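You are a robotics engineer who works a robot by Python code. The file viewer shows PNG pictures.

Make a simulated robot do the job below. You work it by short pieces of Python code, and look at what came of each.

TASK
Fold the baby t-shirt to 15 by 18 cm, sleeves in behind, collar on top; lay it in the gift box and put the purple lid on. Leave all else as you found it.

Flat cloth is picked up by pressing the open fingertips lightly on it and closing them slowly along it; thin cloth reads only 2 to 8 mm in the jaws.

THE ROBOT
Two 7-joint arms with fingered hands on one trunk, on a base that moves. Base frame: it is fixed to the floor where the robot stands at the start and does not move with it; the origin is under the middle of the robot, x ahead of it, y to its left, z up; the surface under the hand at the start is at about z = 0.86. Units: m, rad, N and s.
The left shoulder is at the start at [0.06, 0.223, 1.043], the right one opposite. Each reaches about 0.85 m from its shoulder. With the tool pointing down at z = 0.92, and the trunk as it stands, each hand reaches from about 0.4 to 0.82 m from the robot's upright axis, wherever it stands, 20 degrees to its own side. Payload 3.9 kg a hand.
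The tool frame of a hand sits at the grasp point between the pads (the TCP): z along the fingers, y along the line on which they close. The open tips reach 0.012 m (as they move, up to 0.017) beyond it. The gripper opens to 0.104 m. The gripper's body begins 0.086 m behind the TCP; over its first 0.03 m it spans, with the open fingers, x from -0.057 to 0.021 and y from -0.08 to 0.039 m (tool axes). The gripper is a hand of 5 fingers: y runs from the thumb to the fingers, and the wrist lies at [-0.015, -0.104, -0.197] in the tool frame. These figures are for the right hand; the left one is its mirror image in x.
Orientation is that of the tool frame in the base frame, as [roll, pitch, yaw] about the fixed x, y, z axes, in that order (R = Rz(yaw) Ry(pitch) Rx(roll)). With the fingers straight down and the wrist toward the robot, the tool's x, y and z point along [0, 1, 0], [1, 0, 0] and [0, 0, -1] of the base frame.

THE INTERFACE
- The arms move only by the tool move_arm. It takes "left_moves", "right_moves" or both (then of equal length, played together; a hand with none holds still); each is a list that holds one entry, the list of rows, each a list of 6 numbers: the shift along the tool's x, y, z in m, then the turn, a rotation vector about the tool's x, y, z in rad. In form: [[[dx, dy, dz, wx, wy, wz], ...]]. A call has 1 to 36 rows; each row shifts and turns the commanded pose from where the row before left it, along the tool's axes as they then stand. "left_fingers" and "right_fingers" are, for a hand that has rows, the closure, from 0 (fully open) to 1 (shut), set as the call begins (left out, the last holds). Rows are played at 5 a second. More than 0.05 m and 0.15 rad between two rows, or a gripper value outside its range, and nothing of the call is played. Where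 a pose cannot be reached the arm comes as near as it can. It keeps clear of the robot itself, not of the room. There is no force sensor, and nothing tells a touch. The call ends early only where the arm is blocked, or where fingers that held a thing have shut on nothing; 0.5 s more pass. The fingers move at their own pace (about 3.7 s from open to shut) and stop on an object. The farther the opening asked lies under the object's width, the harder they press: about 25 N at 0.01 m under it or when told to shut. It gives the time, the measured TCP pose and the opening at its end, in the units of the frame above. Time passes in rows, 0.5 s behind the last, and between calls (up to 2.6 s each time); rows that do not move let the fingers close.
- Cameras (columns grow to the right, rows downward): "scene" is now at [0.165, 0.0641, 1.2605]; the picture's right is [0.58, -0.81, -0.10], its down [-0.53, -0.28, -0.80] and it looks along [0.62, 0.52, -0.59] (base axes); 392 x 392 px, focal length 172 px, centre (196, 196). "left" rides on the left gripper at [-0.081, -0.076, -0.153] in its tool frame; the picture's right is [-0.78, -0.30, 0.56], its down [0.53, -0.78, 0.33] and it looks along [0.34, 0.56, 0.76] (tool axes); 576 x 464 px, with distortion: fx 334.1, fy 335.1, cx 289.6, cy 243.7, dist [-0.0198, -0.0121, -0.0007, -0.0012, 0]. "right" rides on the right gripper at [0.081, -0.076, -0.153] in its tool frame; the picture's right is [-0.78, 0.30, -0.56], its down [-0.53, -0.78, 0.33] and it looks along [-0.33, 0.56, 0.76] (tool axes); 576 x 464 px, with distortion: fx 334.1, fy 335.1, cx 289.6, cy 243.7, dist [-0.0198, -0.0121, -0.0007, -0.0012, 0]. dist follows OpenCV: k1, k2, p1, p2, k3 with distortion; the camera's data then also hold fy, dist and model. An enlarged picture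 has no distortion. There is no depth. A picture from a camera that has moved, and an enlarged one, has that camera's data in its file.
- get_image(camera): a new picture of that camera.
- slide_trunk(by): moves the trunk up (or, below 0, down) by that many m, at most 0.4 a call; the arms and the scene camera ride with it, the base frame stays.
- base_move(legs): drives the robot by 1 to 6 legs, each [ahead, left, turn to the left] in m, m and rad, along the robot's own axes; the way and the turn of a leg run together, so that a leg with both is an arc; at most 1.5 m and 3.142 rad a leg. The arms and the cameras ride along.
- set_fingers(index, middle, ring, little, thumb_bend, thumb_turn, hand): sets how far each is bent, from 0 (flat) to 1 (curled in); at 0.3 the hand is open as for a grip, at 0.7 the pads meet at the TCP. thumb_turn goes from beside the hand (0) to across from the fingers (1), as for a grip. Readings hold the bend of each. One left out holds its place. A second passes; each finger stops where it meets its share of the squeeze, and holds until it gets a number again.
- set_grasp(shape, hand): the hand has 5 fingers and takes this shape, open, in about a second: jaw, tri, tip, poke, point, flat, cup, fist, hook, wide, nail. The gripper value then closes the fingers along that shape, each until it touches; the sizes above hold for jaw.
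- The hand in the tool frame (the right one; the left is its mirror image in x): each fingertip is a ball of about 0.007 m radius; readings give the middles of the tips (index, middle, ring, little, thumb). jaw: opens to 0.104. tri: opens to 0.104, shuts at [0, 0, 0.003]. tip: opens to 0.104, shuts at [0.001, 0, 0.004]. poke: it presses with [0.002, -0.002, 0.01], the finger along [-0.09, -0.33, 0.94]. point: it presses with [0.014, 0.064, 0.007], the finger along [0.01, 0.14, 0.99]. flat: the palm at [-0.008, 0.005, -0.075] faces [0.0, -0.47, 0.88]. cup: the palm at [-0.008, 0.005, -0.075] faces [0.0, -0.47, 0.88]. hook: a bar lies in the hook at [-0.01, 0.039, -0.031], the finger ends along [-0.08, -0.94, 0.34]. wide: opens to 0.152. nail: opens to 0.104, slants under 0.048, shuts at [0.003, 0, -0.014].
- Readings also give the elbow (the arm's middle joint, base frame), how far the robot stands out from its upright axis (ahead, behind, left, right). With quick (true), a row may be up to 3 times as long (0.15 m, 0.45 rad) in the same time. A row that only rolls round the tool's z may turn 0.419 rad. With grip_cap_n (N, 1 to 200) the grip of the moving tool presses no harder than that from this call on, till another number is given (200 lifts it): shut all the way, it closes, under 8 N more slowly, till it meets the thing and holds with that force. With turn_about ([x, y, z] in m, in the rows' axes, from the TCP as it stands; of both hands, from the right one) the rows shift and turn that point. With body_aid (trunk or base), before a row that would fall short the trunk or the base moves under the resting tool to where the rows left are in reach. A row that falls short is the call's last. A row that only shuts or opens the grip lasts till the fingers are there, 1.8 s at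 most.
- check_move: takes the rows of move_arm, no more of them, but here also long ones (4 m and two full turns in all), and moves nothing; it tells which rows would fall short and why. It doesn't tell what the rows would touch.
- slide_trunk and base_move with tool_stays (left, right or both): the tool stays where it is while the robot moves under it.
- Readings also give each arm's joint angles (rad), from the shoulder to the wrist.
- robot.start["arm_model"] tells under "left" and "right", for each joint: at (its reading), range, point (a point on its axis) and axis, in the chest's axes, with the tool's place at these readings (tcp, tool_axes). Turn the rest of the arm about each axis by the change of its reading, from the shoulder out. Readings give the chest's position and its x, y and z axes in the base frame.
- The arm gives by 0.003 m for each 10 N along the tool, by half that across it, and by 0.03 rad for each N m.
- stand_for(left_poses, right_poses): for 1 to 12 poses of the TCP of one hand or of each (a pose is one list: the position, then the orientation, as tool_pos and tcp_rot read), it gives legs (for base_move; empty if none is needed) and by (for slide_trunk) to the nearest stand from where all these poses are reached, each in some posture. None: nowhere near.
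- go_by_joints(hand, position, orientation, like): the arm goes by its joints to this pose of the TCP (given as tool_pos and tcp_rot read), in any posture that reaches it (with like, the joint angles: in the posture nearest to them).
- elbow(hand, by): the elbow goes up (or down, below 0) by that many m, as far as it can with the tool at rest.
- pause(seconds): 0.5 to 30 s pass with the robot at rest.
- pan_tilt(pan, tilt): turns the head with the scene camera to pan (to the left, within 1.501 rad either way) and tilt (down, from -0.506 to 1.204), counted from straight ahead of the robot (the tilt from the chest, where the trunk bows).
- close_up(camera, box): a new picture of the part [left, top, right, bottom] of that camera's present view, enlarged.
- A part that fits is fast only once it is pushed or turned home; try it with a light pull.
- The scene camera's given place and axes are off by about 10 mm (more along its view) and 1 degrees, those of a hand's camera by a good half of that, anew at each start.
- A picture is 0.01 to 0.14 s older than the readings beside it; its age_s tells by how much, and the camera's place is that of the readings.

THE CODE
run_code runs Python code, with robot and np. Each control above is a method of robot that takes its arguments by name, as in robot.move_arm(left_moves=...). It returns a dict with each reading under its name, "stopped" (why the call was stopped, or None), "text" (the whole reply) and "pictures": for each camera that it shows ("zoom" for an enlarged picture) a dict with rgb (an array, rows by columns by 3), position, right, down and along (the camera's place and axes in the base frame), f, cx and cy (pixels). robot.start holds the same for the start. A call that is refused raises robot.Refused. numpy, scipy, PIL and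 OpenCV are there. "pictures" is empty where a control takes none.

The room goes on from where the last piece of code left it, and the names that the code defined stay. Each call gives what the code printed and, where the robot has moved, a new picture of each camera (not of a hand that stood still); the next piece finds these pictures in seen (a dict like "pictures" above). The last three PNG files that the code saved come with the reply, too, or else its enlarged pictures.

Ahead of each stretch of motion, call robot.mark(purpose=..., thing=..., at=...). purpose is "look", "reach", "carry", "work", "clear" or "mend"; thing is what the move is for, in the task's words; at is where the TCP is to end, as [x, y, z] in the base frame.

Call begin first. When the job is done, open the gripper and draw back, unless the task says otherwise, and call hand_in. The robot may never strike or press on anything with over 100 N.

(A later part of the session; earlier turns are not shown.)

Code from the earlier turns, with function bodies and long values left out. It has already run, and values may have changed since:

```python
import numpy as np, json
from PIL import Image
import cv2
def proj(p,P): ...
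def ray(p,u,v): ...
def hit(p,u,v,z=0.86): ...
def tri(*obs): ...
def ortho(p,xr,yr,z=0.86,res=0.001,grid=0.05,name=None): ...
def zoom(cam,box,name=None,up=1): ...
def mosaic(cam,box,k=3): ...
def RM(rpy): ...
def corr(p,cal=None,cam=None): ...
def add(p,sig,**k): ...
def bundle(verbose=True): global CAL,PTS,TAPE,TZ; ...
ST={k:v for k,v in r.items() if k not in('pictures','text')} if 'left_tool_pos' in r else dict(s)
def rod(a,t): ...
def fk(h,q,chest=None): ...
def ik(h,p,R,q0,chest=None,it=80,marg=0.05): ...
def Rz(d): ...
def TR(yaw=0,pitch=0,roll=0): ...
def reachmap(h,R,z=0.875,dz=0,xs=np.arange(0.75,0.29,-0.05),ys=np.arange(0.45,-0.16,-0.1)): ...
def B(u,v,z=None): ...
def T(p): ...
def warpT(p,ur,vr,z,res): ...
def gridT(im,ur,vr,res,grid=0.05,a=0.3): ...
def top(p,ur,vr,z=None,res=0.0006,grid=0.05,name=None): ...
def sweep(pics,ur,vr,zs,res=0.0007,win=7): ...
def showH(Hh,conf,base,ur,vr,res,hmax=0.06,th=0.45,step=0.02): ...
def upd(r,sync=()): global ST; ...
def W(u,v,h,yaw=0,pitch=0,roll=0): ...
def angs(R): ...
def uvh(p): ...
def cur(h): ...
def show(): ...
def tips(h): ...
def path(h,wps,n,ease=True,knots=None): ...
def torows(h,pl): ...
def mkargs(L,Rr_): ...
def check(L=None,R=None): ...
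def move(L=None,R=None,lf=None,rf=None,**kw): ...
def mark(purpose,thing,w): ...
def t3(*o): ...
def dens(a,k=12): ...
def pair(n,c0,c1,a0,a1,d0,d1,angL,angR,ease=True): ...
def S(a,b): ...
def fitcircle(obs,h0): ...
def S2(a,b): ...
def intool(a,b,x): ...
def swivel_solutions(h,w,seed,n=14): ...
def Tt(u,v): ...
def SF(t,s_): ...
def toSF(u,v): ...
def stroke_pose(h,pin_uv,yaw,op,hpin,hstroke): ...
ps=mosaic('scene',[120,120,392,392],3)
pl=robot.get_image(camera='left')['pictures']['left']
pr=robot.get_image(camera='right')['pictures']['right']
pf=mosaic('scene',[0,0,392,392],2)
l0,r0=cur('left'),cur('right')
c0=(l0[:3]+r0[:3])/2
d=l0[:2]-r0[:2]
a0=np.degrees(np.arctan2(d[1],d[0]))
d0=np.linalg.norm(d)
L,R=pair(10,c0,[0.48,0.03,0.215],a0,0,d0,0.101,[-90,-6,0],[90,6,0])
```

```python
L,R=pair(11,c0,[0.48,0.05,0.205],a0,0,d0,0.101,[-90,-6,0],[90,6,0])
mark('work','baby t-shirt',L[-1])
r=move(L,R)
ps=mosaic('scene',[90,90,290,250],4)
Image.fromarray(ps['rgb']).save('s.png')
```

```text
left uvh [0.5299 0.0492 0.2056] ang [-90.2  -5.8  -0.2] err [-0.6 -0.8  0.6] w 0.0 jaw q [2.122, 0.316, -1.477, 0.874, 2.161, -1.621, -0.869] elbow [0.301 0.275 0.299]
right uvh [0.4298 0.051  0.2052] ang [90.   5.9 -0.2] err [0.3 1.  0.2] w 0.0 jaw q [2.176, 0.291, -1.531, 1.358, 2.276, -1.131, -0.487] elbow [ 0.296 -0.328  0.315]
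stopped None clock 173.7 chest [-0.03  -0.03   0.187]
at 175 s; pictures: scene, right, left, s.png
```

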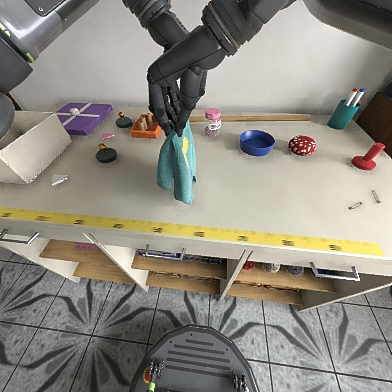

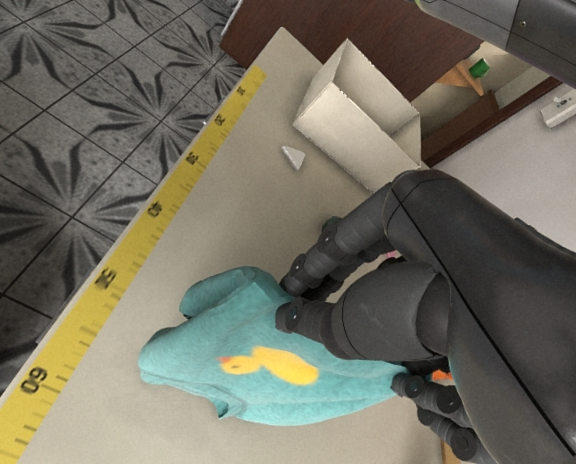

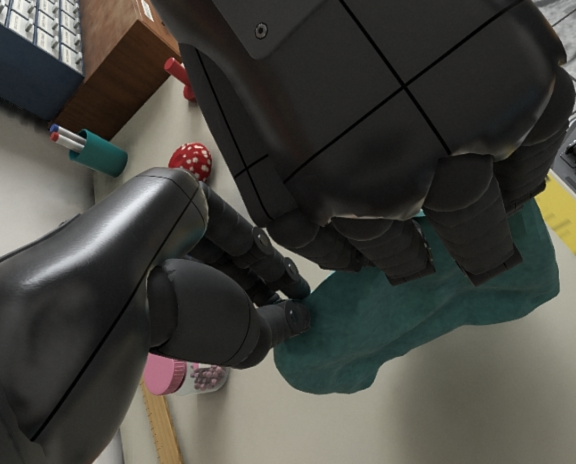

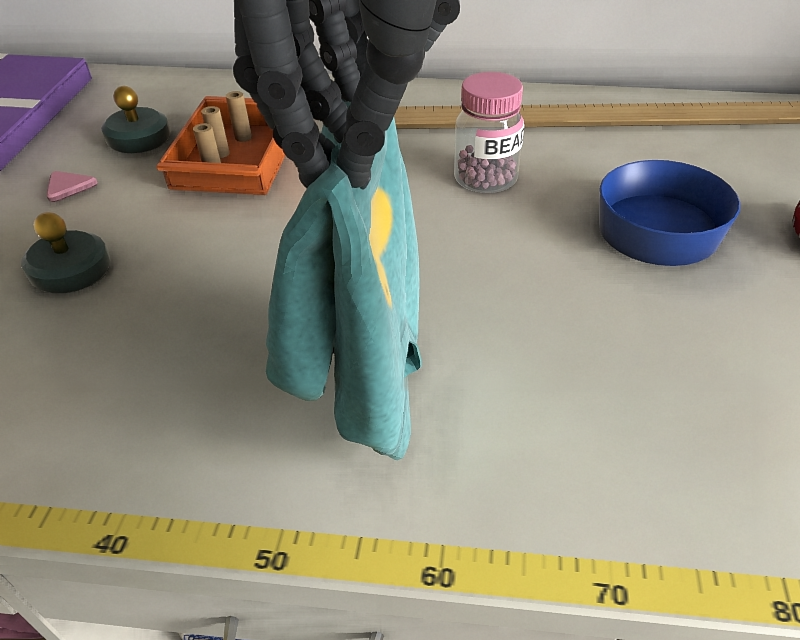

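```python
show()
ps=mosaic('scene',[140,110,230,220],6);Image.fromarray(ps['rgb']).resize((810,990),Image.LANCZOS).save('s.png')
pr=mosaic('right',[110,240,430,450],3);Image.fromarray(pr['rgb']).save('r.png')
pl=mosaic('left',[256,180,576,410],3);Image.fromarray(pl['rgb']).save('l.png')
for p in (ps,pr,pl):print(uvh(corr(p)['position']).round(3))
```

```text
left uvh [0.5299 0.0492 0.2056] ang [-90.2  -5.8  -0.2] err [-0.6 -0.8  0.6] w 0.0 jaw q [2.122, 0.316, -1.477, 0.874, 2.161, -1.621, -0.869] elbow [0.301 0.275 0.299]
right uvh [0.4298 0.051  0.2052] ang [90.   5.9 -0.2] err [0.3 1.  0.2] w 0.0 jaw q [2.176, 0.291, -1.531, 1.358, 2.276, -1.131, -0.487] elbow [ 0.296 -0.328  0.315]
stopped None clock 173.7 chest [-0.03  -0.03   0.187]
[ 0.146 -0.021  0.364]
[ 0.348 -0.039  0.344]
[0.452 0.111 0.363]
at 175 s; pictures: s.png, r.png, l.png
```

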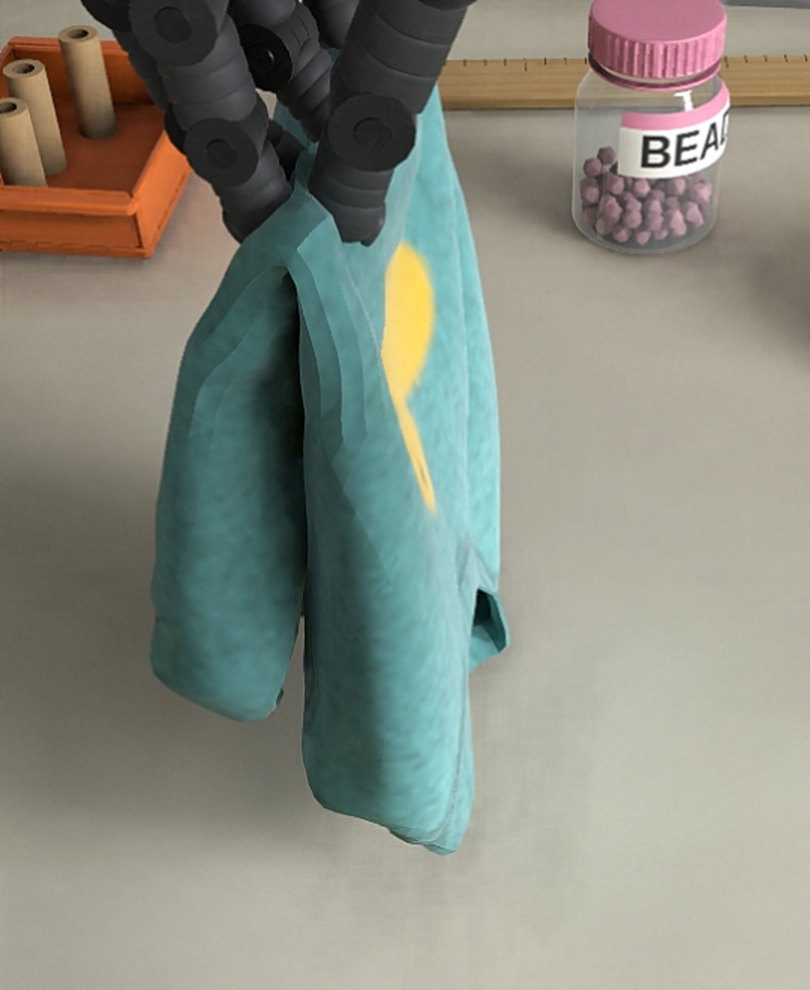

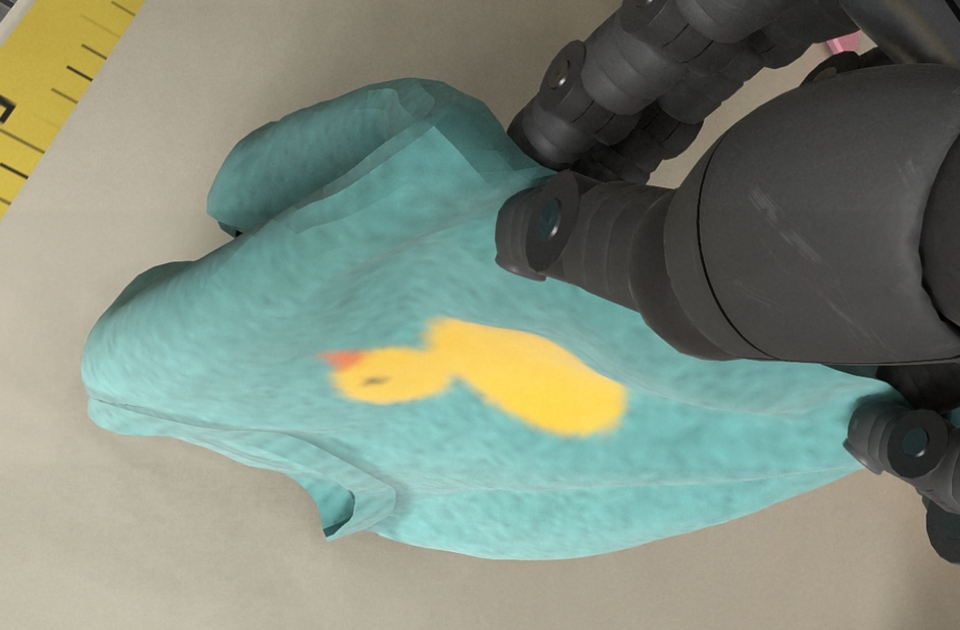

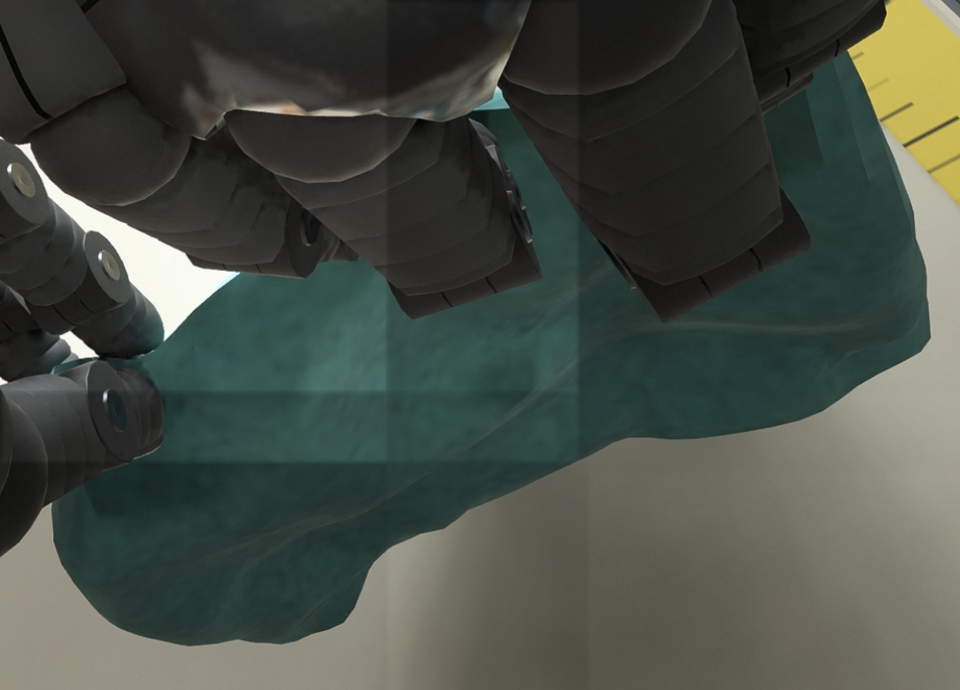

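```python
k=1/1.5
print('near shoulder tip',t3((ps,455*k,853*k),(pr,92,420)))
print('collar lip',t3((ps,508*k,648*k),(pr,327,540)))
print('collar notch',t3((ps,484*k,590*k),(pr,353,497)))
print('duck tail',t3((ps,405*k,242*k),(pr,626,400)))
print('duck beak',t3((ps,433*k,512*k),(pr,320,355)))
print('hem near corner',t3((ps,262*k,720*k),(pr,222,228)))
# silhouettes onto vertical planes
def onv(p,u,v,vv):
    p=corr(p);o=uvh(p['position']);d=T(np.array(p['along'])+(u-p['cx'])/p['f']*np.array(p['right'])+(v-p['cy'])/p.get('fy',p['f'])*np.array(p['down']))
    t=(vv-o[1])/d[1];return (o+t*d).round(3)
for vv in(0.03,0.04,0.05):
    print(vv,[list(onv(pr,*q,vv)) for q in [(85,360),(90,420),(240,468),(380,535),(530,560),(700,525),(860,468)]])
for vv in(0.06,0.07,0.08):
    print(vv,[list(onv(pl,*q,vv)) for q in [(52,510),(100,622),(190,645),(345,620),(620,437),(820,410),(930,340),(915,220)]])
```

```text
near shoulder tip (array([0.4112, 0.0247, 0.0102]), [0.0002, 0.0002])
collar lip (array([0.4954, 0.0193, 0.0097]), [0.0003, 0.0003])
collar notch (array([0.4823, 0.0253, 0.0468]), [0.0007, 0.0007])
duck tail (array([0.4921, 0.0445, 0.1541]), [0.0004, 0.0004])
duck beak (array([0.4283, 0.0312, 0.1227]), [0.0021, 0.0021])
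hem near corner (array([0.4089, 0.0733, 0.0633]), [0.0007, 0.0007])
0.03 [[np.float64(0.395), np.float64(0.03), np.float64(0.047)], [np.float64(0.416), np.float64(0.03), np.float64(-0.02)], [np.float64(0.462), np.float64(0.03), np.float64(0.003)], [np.float64(0.521), np.float64(0.03), np.float64(-0.006)], [np.float64(0.548), np.float64(0.03), np.float64(0.047)], [np.float64(0.528), np.float64(0.03), np.float64(0.145)], [np.float64(0.506), np.float64(0.03), np.float64(0.211)]]
0.04 [[np.float64(0.402), np.float64(0.04), np.float64(0.004)], [np.float64(0.426), np.float64(0.04), np.float64(-0.073)], [np.float64(0.478), np.float64(0.04), np.float64(-0.047)], [np.float64(0.546), np.float64(0.04), np.float64(-0.056)], [np.float64(0.577), np.float64(0.04), np.float64(0.004)], [np.float64(0.554), np.float64(0.04), np.float64(0.116)], [np.float64(0.529), np.float64(0.04), np.float64(0.192)]]
0.05 [[np.float64(0.409), np.float64(0.05), np.float64(-0.039)], [np.float64(0.436), np.float64(0.05), np.float64(-0.125)], [np.float64(0.494), np.float64(0.05), np.float64(-0.096)], [np.float64(0.571), np.float64(0.05), np.float64(-0.107)], [np.float64(0.606), np.float64(0.05), np.float64(-0.039)], [np.float64(0.58), np.float64(0.05), np.float64(0.087)], [np.float64(0.552), np.float64(0.05), np.float64(0.173)]]
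0.06 [[np.float64(0.568), np.float64(0.06), np.float64(0.175)], [np.float64(0.674), np.float64(0.06), np.float64(-0.003)], [np.float64(0.783), np.float64(0.06), np.float64(-0.279)], [np.float64(0.903), np.float64(0.06), np.float64(-0.919)], [np.float64(0.485), np.float64(0.06), np.float64(-0.282)], [np.float64(0.312), np.float64(0.06), np.float64(-1.211)], [np.float64(0.244), np.float64(0.06), np.float64(-0.78)], [np.float64(0.361), np.float64(0.06), np.float64(-0.035)]]
0.07 [[np.float64(0.545), np.float64(0.07), np.float64(0.212)], [np.float64(0.63), np.float64(0.07), np.float64(0.069)], [np.float64(0.718), np.float64(0.07), np.float64(-0.152)], [np.float64(0.814), np.float64(0.07), np.float64(-0.666)], [np.float64(0.479), np.float64(0.07), np.float64(-0.155)], [np.float64(0.34), np.float64(0.07), np.float64(-0.899)], [np.float64(0.285), np.float64(0.07), np.float64(-0.554)], [np.float64(0.379), np.float64(0.07), np.float64(0.044)]]
0.08 [[np.float64(0.522), np.float64(0.08), np.float64(0.25)], [np.float64(0.586), np.float64(0.08), np.float64(0.142)], [np.float64(0.652), np.float64(0.08), np.float64(-0.025)], [np.float64(0.725), np.float64(0.08), np.float64(-0.412)], [np.float64(0.472), np.float64(0.08), np.float64(-0.027)], [np.float64(0.368), np.float64(0.08), np.float64(-0.588)], [np.float64(0.326), np.float64(0.08), np.float64(-0.328)], [np.float64(0.397), np.float64(0.08), np.float64(0.123)]]
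at 175 s; pictures: none, as the robot has not moved
```

```python
p0=robot.start['pictures']['scene']
Image.fromarray(p0['rgb']).resize((980,980),Image.LANCZOS).save('s0.png')
pr2=mosaic('right',[170,0,576,230],3);Image.fromarray(pr2['rgb']).save('r.png')
ps2=mosaic('scene',[0,0,200,260],4);Image.fromarray(ps2['rgb']).save('s.png')
for h in('left','right'):print(h,robot.start['arm_model'][h]['range'],robot.start['arm_model'][h]['slides'])
print({k:v for k,v in ST.items() if 'finger' not in k})
```

```text
left [[-1.15192, 2.96706], [-0.40143, 2.56563], [-2.56563, 2.56563], [0.03491, 2.51327], [-2.86234, 2.86234], [-2.00713, 2.00713], [-3.00197, 3.00197]] [False, False, False, False, False, False, False]
right [[-1.15192, 2.96706], [-0.40143, 2.56563], [-2.56563, 2.56563], [0.03491, 2.51327], [-2.86234, 2.86234], [-2.00713, 2.00713], [-3.00197, 3.00197]] [False, False, False, False, False, False, False]
{'stopped': None, 'clock': 173.7, 'left_tool_pos': [0.5082, 0.1578, 1.0679], 'left_tcp_rot': [-3.04, 0.003, 0.206], 'left_gripper_width': 0.0, 'left_shape': 'jaw', 'left_bend': [0.69, 0.71, 0.72, 0.72, 0.7, 1.0], 'left_joint angles': [2.122, 0.316, -1.477, 0.874, 2.161, -1.621, -0.869], 'left_elbow': [0.238, 0.331, 1.161], 'right_tool_pos': [0.4099, 0.1389, 1.0675], 'right_tcp_rot': [3.039, 0.003, -2.933], 'right_gripper_width': 0.0, 'right_shape': 'jaw', 'right_bend': [0.66, 0.68, 0.72, 0.72, 0.7, 1.0], 'right_joint angles': [2.176, 0.291, -1.531, 1.358, 2.276, -1.131, -0.487], 'right_elbow': [0.358, -0.26, 1.177], "left joints allow a turn about the tool's z of": [0.349, -1.571], "right joints allow a turn about the tool's z of": [2.269, -1.047], 'trunk travel left (down, up)': [-0.168, 0.223], 'robot x, y, heading': [-0.0465, -0.0429, 0.211], 'stands out': [0.65, 0.42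, 0.38, 0.36], 'chest position': [-0.0231, -0.0358, 1.0495], 'chest axes': [[0.9623, 0.2041, -0.1796], [-0.2075, 0.9782, -0.0004], [0.1756, 0.0376, 0.9837]], 'head pan, tilt': [0.099, 0.702]}
at 175 s; pictures: s0.png, r.png, s.png
```

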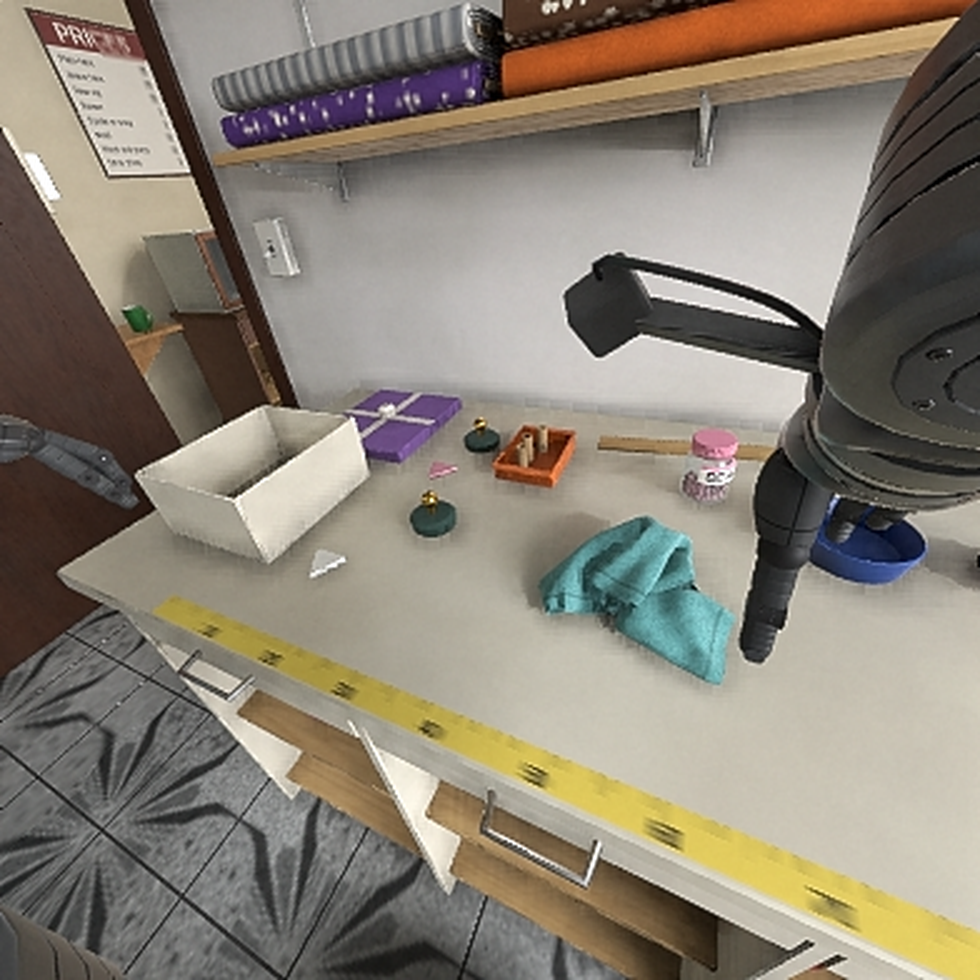

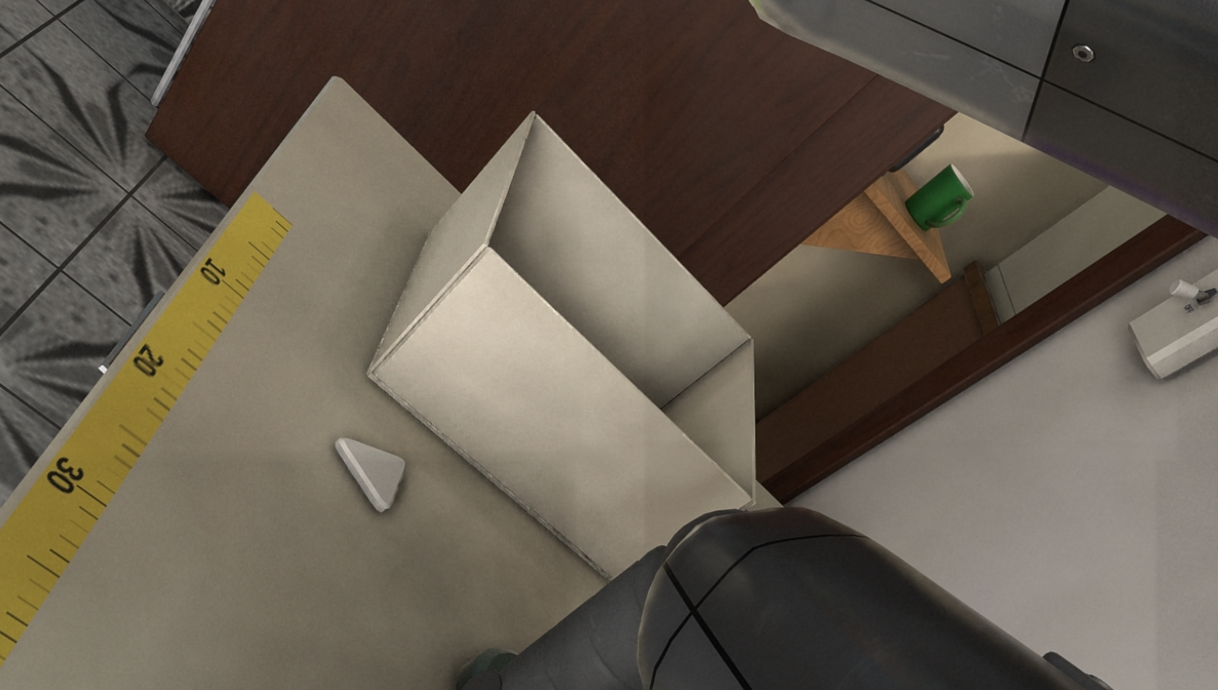

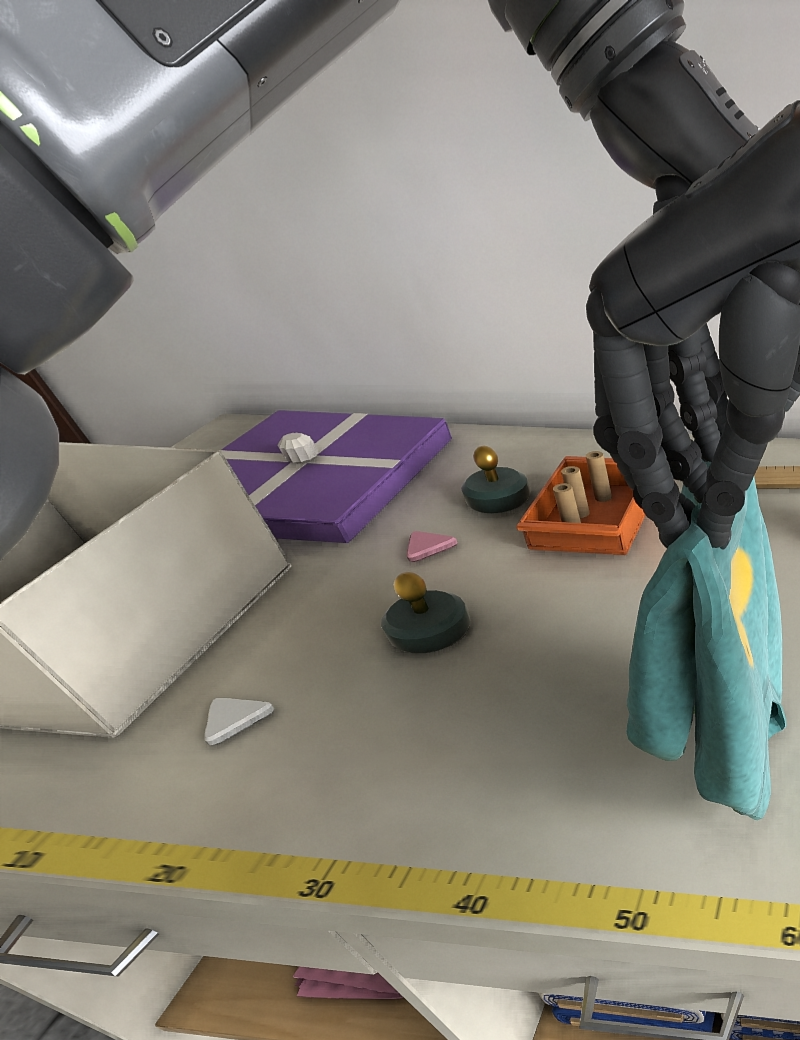

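```python
def ray(p,u,v):
    p=corr(p);o=uvh(p['position']);d=T(np.array(p['along'])+(u-p['cx'])/p['f']*np.array(p['right'])+(v-p['cy'])/p.get('fy',p['f'])*np.array(p['down']))
    return o,d
def onax(p,u,v,ax,val):
    o,d=ray(p,u,v);return (o+(val-o[ax])/d[ax]*d).round(4)
print('door bottom',onax(pr2,147,135,2,-TZ),onax(pr2,230,208,2,-TZ))
p0=dict(p0,cam='scene');s=1/2.5
print('door bottom (start pic)',onax(p0,0,680*s,2,-TZ),onax(p0,100*s,607*s,2,-TZ))
print('table corner',onax(pr2,335,77,2,0),onax(pr2,460,191,2,0))
print('door free edge', t3((p0,100*s,300*s),(pr2,880,175)))
# shelf: bracket foot on the wall, front edge
for uu in(1.0,1.05):print('bracket',onax(p0,703*s,165*s,0,uu),'shelf back',onax(p0,700*s,108*s,0,uu))
for uu in(0.75,0.8,0.85):print('shelf front',onax(p0,600*s,100*s,0,uu),onax(p0,218*s,165*s,0,uu))
# box corners again
print('box near-right top',onax(pr2,488,246,2,0.105),'near-left top',onax(pr2,534,112,2,0.105),'far-left top',onax(pr2,752,338,2,0.105),'far right top',onax(pr2,754,503,2,0.105),'near-right bottom',onax(pr2,367,374,2,0))
print(t3((pr2,754,503),(ps2,221,452)),t3((pr2,367,374),(ps2,111,738)))
```

```text
door bottom [ 0.0555  2.0436 -0.8623] [ 0.264   2.0419 -0.8623]
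door bottom (start pic) [ 0.2193  2.0313 -0.8623] [ 0.5512  2.0399 -0.8623]
table corner [0.3265 0.7947 0.    ] [0.4516 0.8046 0.    ]
door free edge (array([ 0.2784, -0.0564, -0.4984]), [0.0788, 0.0788])
bracket [1.     0.0708 0.3877] shelf back [1.     0.0856 0.449 ]
bracket [1.05   0.0729 0.3874] shelf back [1.05   0.0887 0.4525]
shelf front [0.75   0.1611 0.4487] [0.75   0.708  0.4469]
shelf front [0.8    0.1724 0.4536] [0.8    0.7689 0.4517]
shelf front [0.85   0.1837 0.4586] [0.85   0.8298 0.4565]
box near-right top [0.4471 0.5203 0.105 ] near-left top [0.4453 0.723  0.105 ] far-left top [0.6753 0.7254 0.105 ] far right top [0.6757 0.5185 0.105 ] near-right bottom [0.4439 0.5127 0.    ]
(array([ 0.2117, -0.1206, -0.4964]), [0.083, 0.083]) (array([ 0.225 , -0.1225, -0.4873]), [0.0944, 0.0944])
at 175 s; pictures: none, as the robot has not moved
```

```python
def ray(p,u,v):
    x=(u-p['cx'])/p['f'];y=(v-p['cy'])/p.get('fy',p['f'])
    if 'dist' in p and p['dist'] is not None:
        K=np.array([[p['f'],0,p['cx']],[0,p.get('fy',p['f']),p['cy']],[0,0,1]])
        x,y=cv2.undistortPoints(np.array([[[u,v]]],float),K,np.array(p['dist'],float))[0,0]
    d=x*np.array(p['right'])+y*np.array(p['down'])+np.array(p['along'])
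    return np.array(p['position']),d/np.linalg.norm(d)
def onax(p,u,v,ax,val):
    o,d=ray(corr(p),u,v);o=uvh(o);d=T(d);return (o+(val-o[ax])/d[ax]*d).round(4)
print(t3((pr2,754,503),(ps2,221,452)),t3((pr2,367,374),(ps2,111,738)))
def lay(wps,n,uR,uL,ease=True,knots=None):
    """wps: (v,h,pitchL,pitchR)"""
    L=path('left',[[uL,v,h,-90,pl_,0] for v,h,pl_,pr_ in wps],n,ease=ease,knots=knots)
    R=path('right',[[uR,v,h,90,pr_,0] for v,h,pl_,pr_ in wps],n,ease=ease,knots=knots)
    return L,R
L,R=lay([(0.062,0.18,-8,8),(0.09,0.148,-11,11),(0.14,0.108,-16,15),(0.175,0.06,-20,18)],14,0.4295,0.5305,knots=[0,0.2,0.42,0.72,1])
print(np.hstack([L[:,1:3],L[:,4:5],R[:,1:3],R[:,4:5]]).round(3))
c=check(L,R)
```

```text
(array([0.674 , 0.5155, 0.1052]), [0.001, 0.001]) (array([ 0.4456,  0.5222, -0.0059]), [0.0001, 0.0001])
[[  0.051   0.2    -6.337   0.051   0.2     6.337]
 [  0.054   0.194  -6.834   0.054   0.194   6.834]
 [  0.059   0.186  -7.511   0.059   0.186   7.511]
 [  0.065   0.176  -8.383   0.065   0.176   8.389]
 [  0.075   0.163  -9.495   0.075   0.163   9.537]
 [  0.088   0.15  -10.801   0.088   0.15   10.818]
 [  0.103   0.137 -12.279   0.103   0.137  12.096]
 [  0.119   0.125 -13.89    0.119   0.125  13.378]
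 [  0.135   0.113 -15.423   0.135   0.113  14.557]
 [  0.147   0.101 -16.728   0.147   0.101  15.56 ]
 [  0.157   0.088 -17.842   0.157   0.088  16.407]
 [  0.165   0.077 -18.762   0.165   0.077  17.095]
 [  0.171   0.067 -19.481   0.171   0.067  17.624]
 [  0.175   0.06  -20.      0.175   0.06   18.   ]]
every row is in reach
left fingertips at the last pose, as now bent (base frame): [[0.477, 0.276, 0.916], [0.495, 0.282, 0.917], [0.51, 0.286, 0.923], [0.526, 0.283, 0.933], [0.481, 0.29, 0.923]]
right fingertips at the last pose, as now bent (base frame): [[0.377, 0.268, 0.92], [0.392, 0.271, 0.92], [0.411, 0.266, 0.923], [0.427, 0.267, 0.934], [0.384, 0.255, 0.917]]
at 175 s; pictures: scene
```

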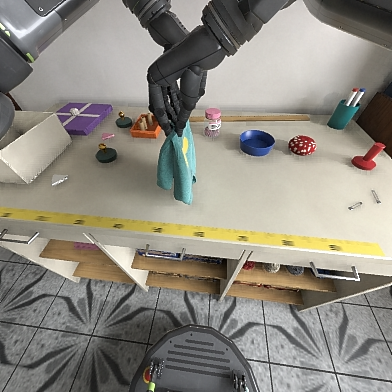

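```python
mark('work','baby t-shirt',R[-1])
Lr,Rr=L.copy(),R.copy()
r=move(L[:7],R[:7])
ps=mosaic('scene',[115,130,225,230],6);Image.fromarray(ps['rgb']).resize((990,900),Image.LANCZOS).save('s.png')
pr=mosaic('right',[40,200,430,464],3);Image.fromarray(pr['rgb']).save('r.png')
```

```text
left uvh [0.5301 0.1025 0.137 ] ang [-90.2 -12.2   0.2] err [-0.4 -0.2 -0.3] w 0.0 jaw q [2.053, 0.456, -1.557, 1.066, 2.084, -1.562, -0.897] elbow [0.294 0.319 0.273]
right uvh [0.43   0.104  0.1369] ang [90.  12.   0.2] err [ 0.5  1.3 -0.4] w 0.0 jaw q [2.035, 0.244, -1.574, 1.431, 2.199, -0.885, -0.482] elbow [ 0.315 -0.313  0.274]
stopped None clock 177.1 chest [-0.03  -0.03   0.188]
at 179 s; pictures: scene, right, left, s.png, r.png
```

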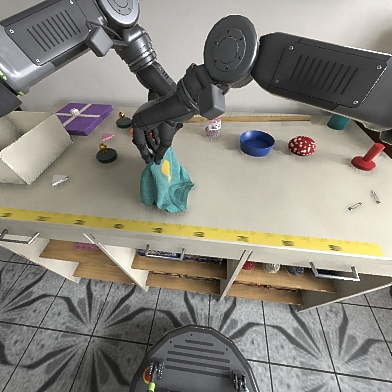

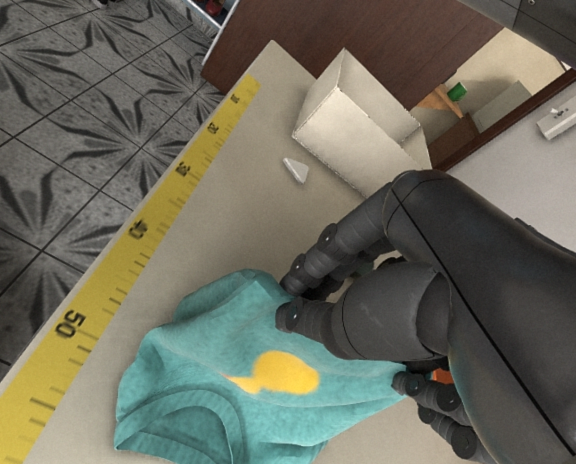

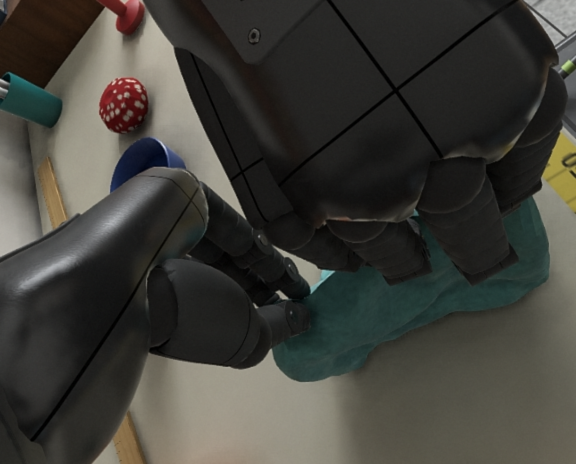

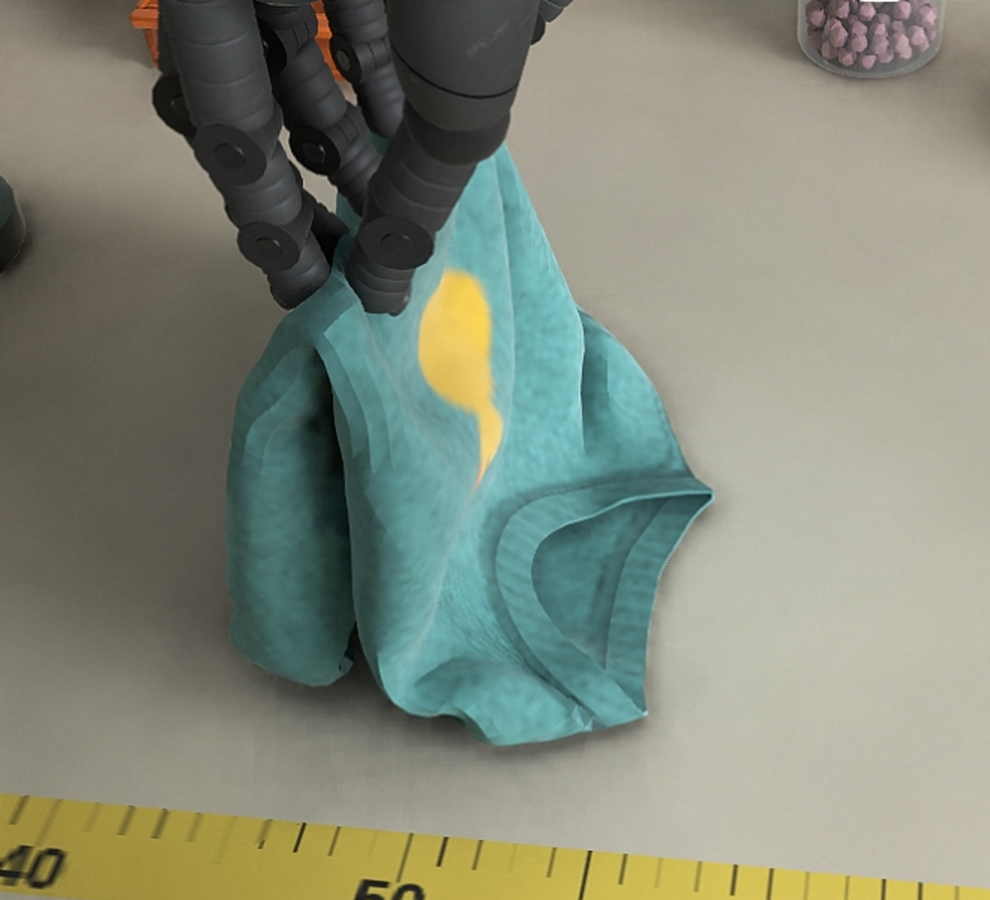

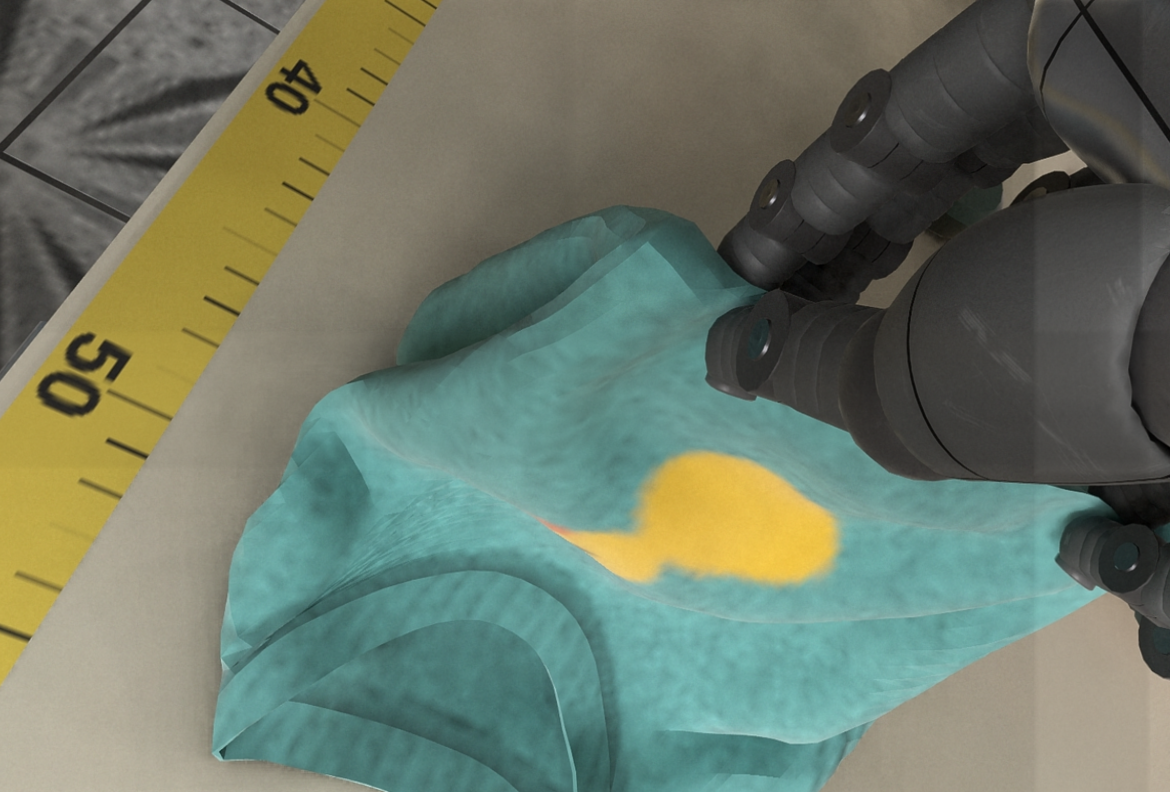

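```python
k=1/1.5
print('near collar tip',t3((ps,647*k,714*k),(pr,215,757)))
print('shoulder corner',t3((ps,495*k,744*k),(pr,247,520)))
print('far collar tip',onax(ps,714*k,493*k,2,0.01),'hem',onax(ps,300*k,685*k,2,0.004),onax(ps,345*k,668*k,2,0.004))
r=move(Lr[7:],Rr[7:])
ps=mosaic('scene',[100,130,220,230],6);Image.fromarray(ps['rgb']).resize((1080,900),Image.LANCZOS).save('s.png')
pr=mosaic('right',[0,200,430,464],3);Image.fromarray(pr['rgb']).save('r.png')
```

```text
near collar tip (array([0.4027, 0.0342, 0.0017]), [0.0002, 0.0002])
shoulder corner (array([0.3844, 0.0753, 0.007 ]), [0.0014, 0.0014])
far collar tip [0.4846 0.0242 0.01  ] hem [0.4003 0.1356 0.004 ] [0.4078 0.1243 0.004 ]
left uvh [0.5302 0.1741 0.0606] ang [-90.1 -20.1  -0.1] err [-0.3 -0.9  0.6] w 0.0 jaw q [1.984, 0.581, -1.655, 1.18, 1.976, -1.522, -0.963] elbow [0.284 0.356 0.246]
right uvh [0.4298 0.1754 0.06  ] ang [90.2 18.  -0.2] err [0.3 0.4 0. ] w 0.0 jaw q [1.876, 0.108, -1.628, 1.379, 2.115, -0.653, -0.517] elbow [ 0.332 -0.268  0.221]
stopped None clock 181.3 chest [-0.03  -0.029  0.187]
at 182 s; pictures: scene, right, left, s.png, r.png
```

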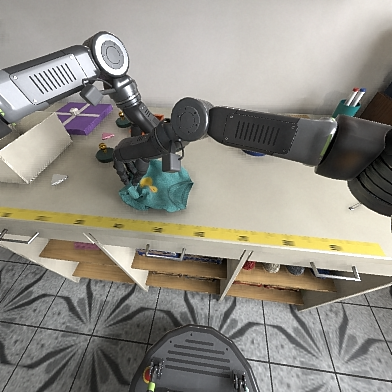

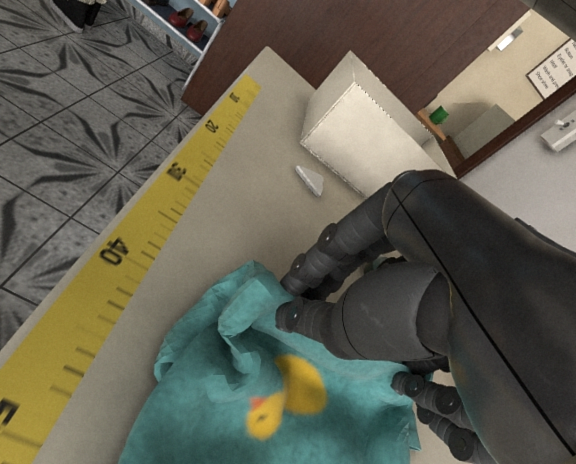

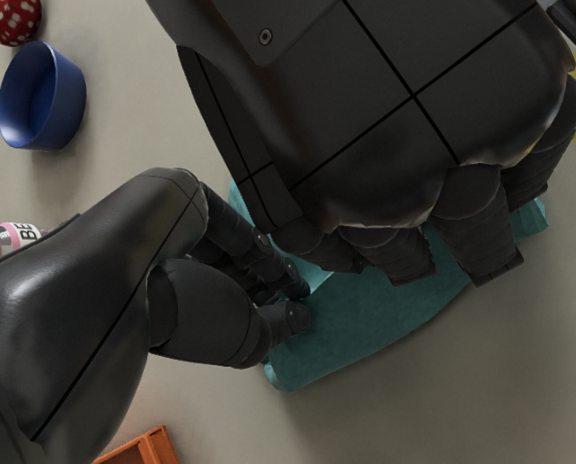

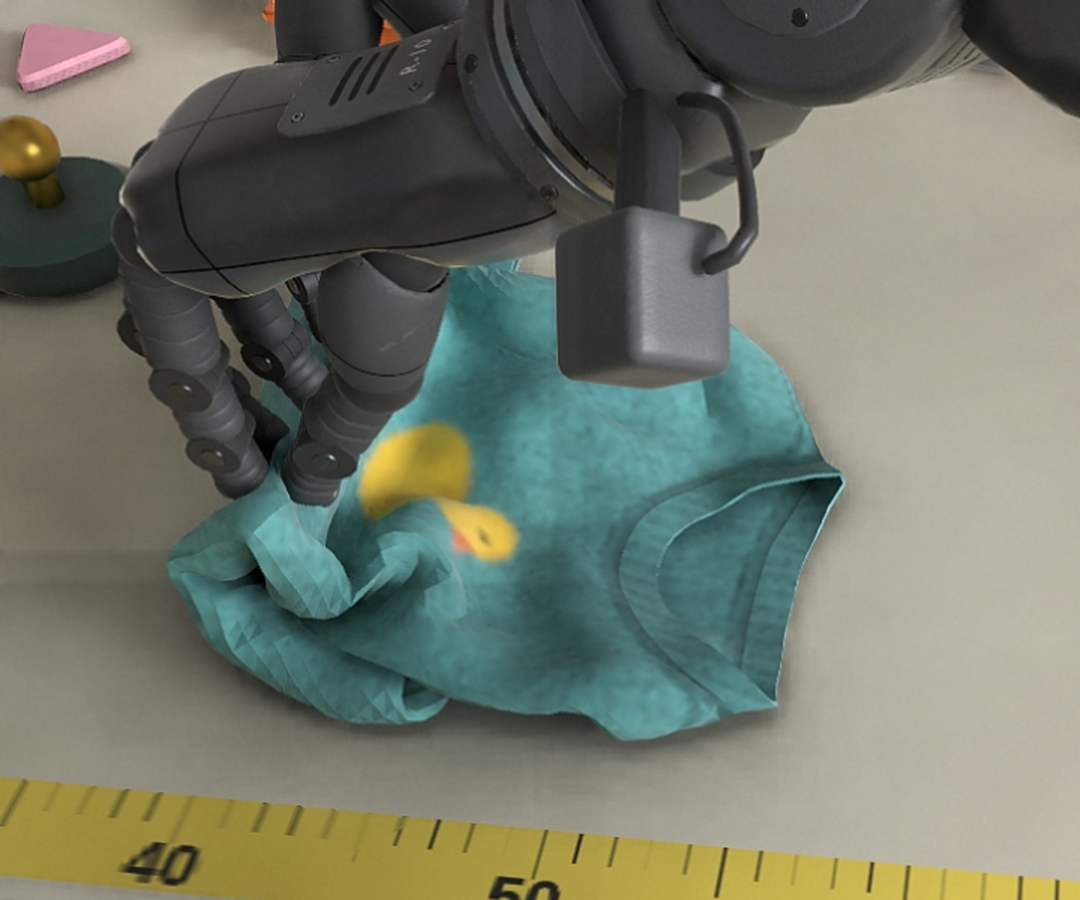

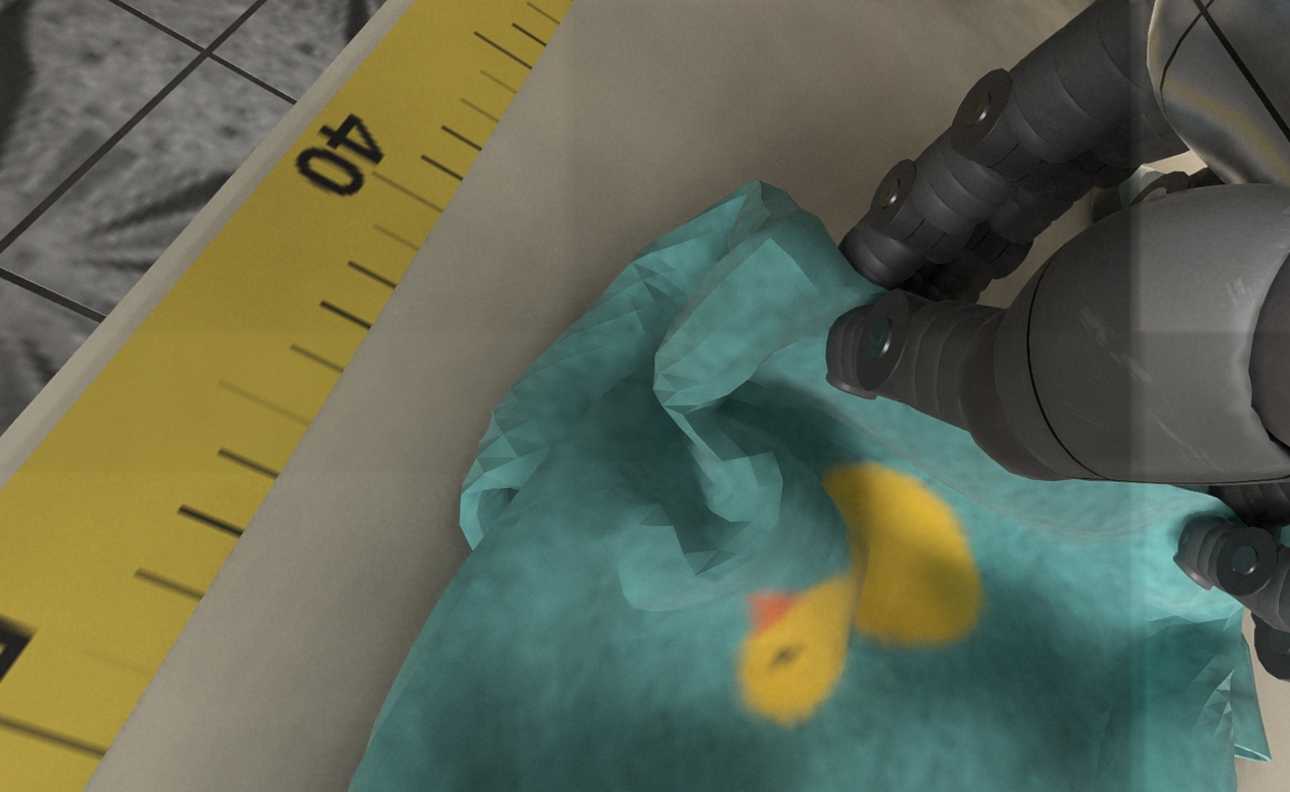

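```python
pl=mosaic('left',[200,160,576,420],3);Image.fromarray(pl['rgb']).save('l.png')
ims=[top(p,(0.35,0.63),(-0.02,0.26),z=TZ+0.012,res=0.0005,grid=0.05) for p in (ps,pr,pl)]
Image.fromarray(np.hstack(ims)).save('t.png')
k=1/1.5
print('near fold corner',t3((ps,168*k,565*k),(pr,757,181)))
print('near hem corner',t3((ps,425*k,720*k),(pr,462,515)))
print('duck eye',t3((ps,485*k,537*k),(pr,787,657)))
print('wrinkle',t3((ps,408*k,545*k),(pr,775,480)))
print('far hem corner',t3((ps,520*k,262*k),(pr,1272,760)))
print('collar',onax(ps,777*k,706*k,2,0.002),onax(ps,845*k,480*k,2,0.01),'shoulder',onax(ps,625*k,740*k,2,0.006))
```

```text
near fold corner (array([0.4061, 0.2056, 0.0409]), [0.0007, 0.0007])
near hem corner (array([0.3877, 0.1361, 0.0031]), [0.0012, 0.0012])
duck eye (array([0.4527, 0.1346, 0.0093]), [0.0005, 0.0005])
wrinkle (array([0.4244, 0.1449, 0.0385]), [0.0028, 0.0028])
far hem corner (array([0.5163, 0.1279, 0.0661]), [0.0016, 0.0016])
collar [0.4039 0.0359 0.002 ] [0.4883 0.0264 0.01  ] shoulder [0.3848 0.0759 0.006 ]
at 182 s; pictures: l.png, t.png
```

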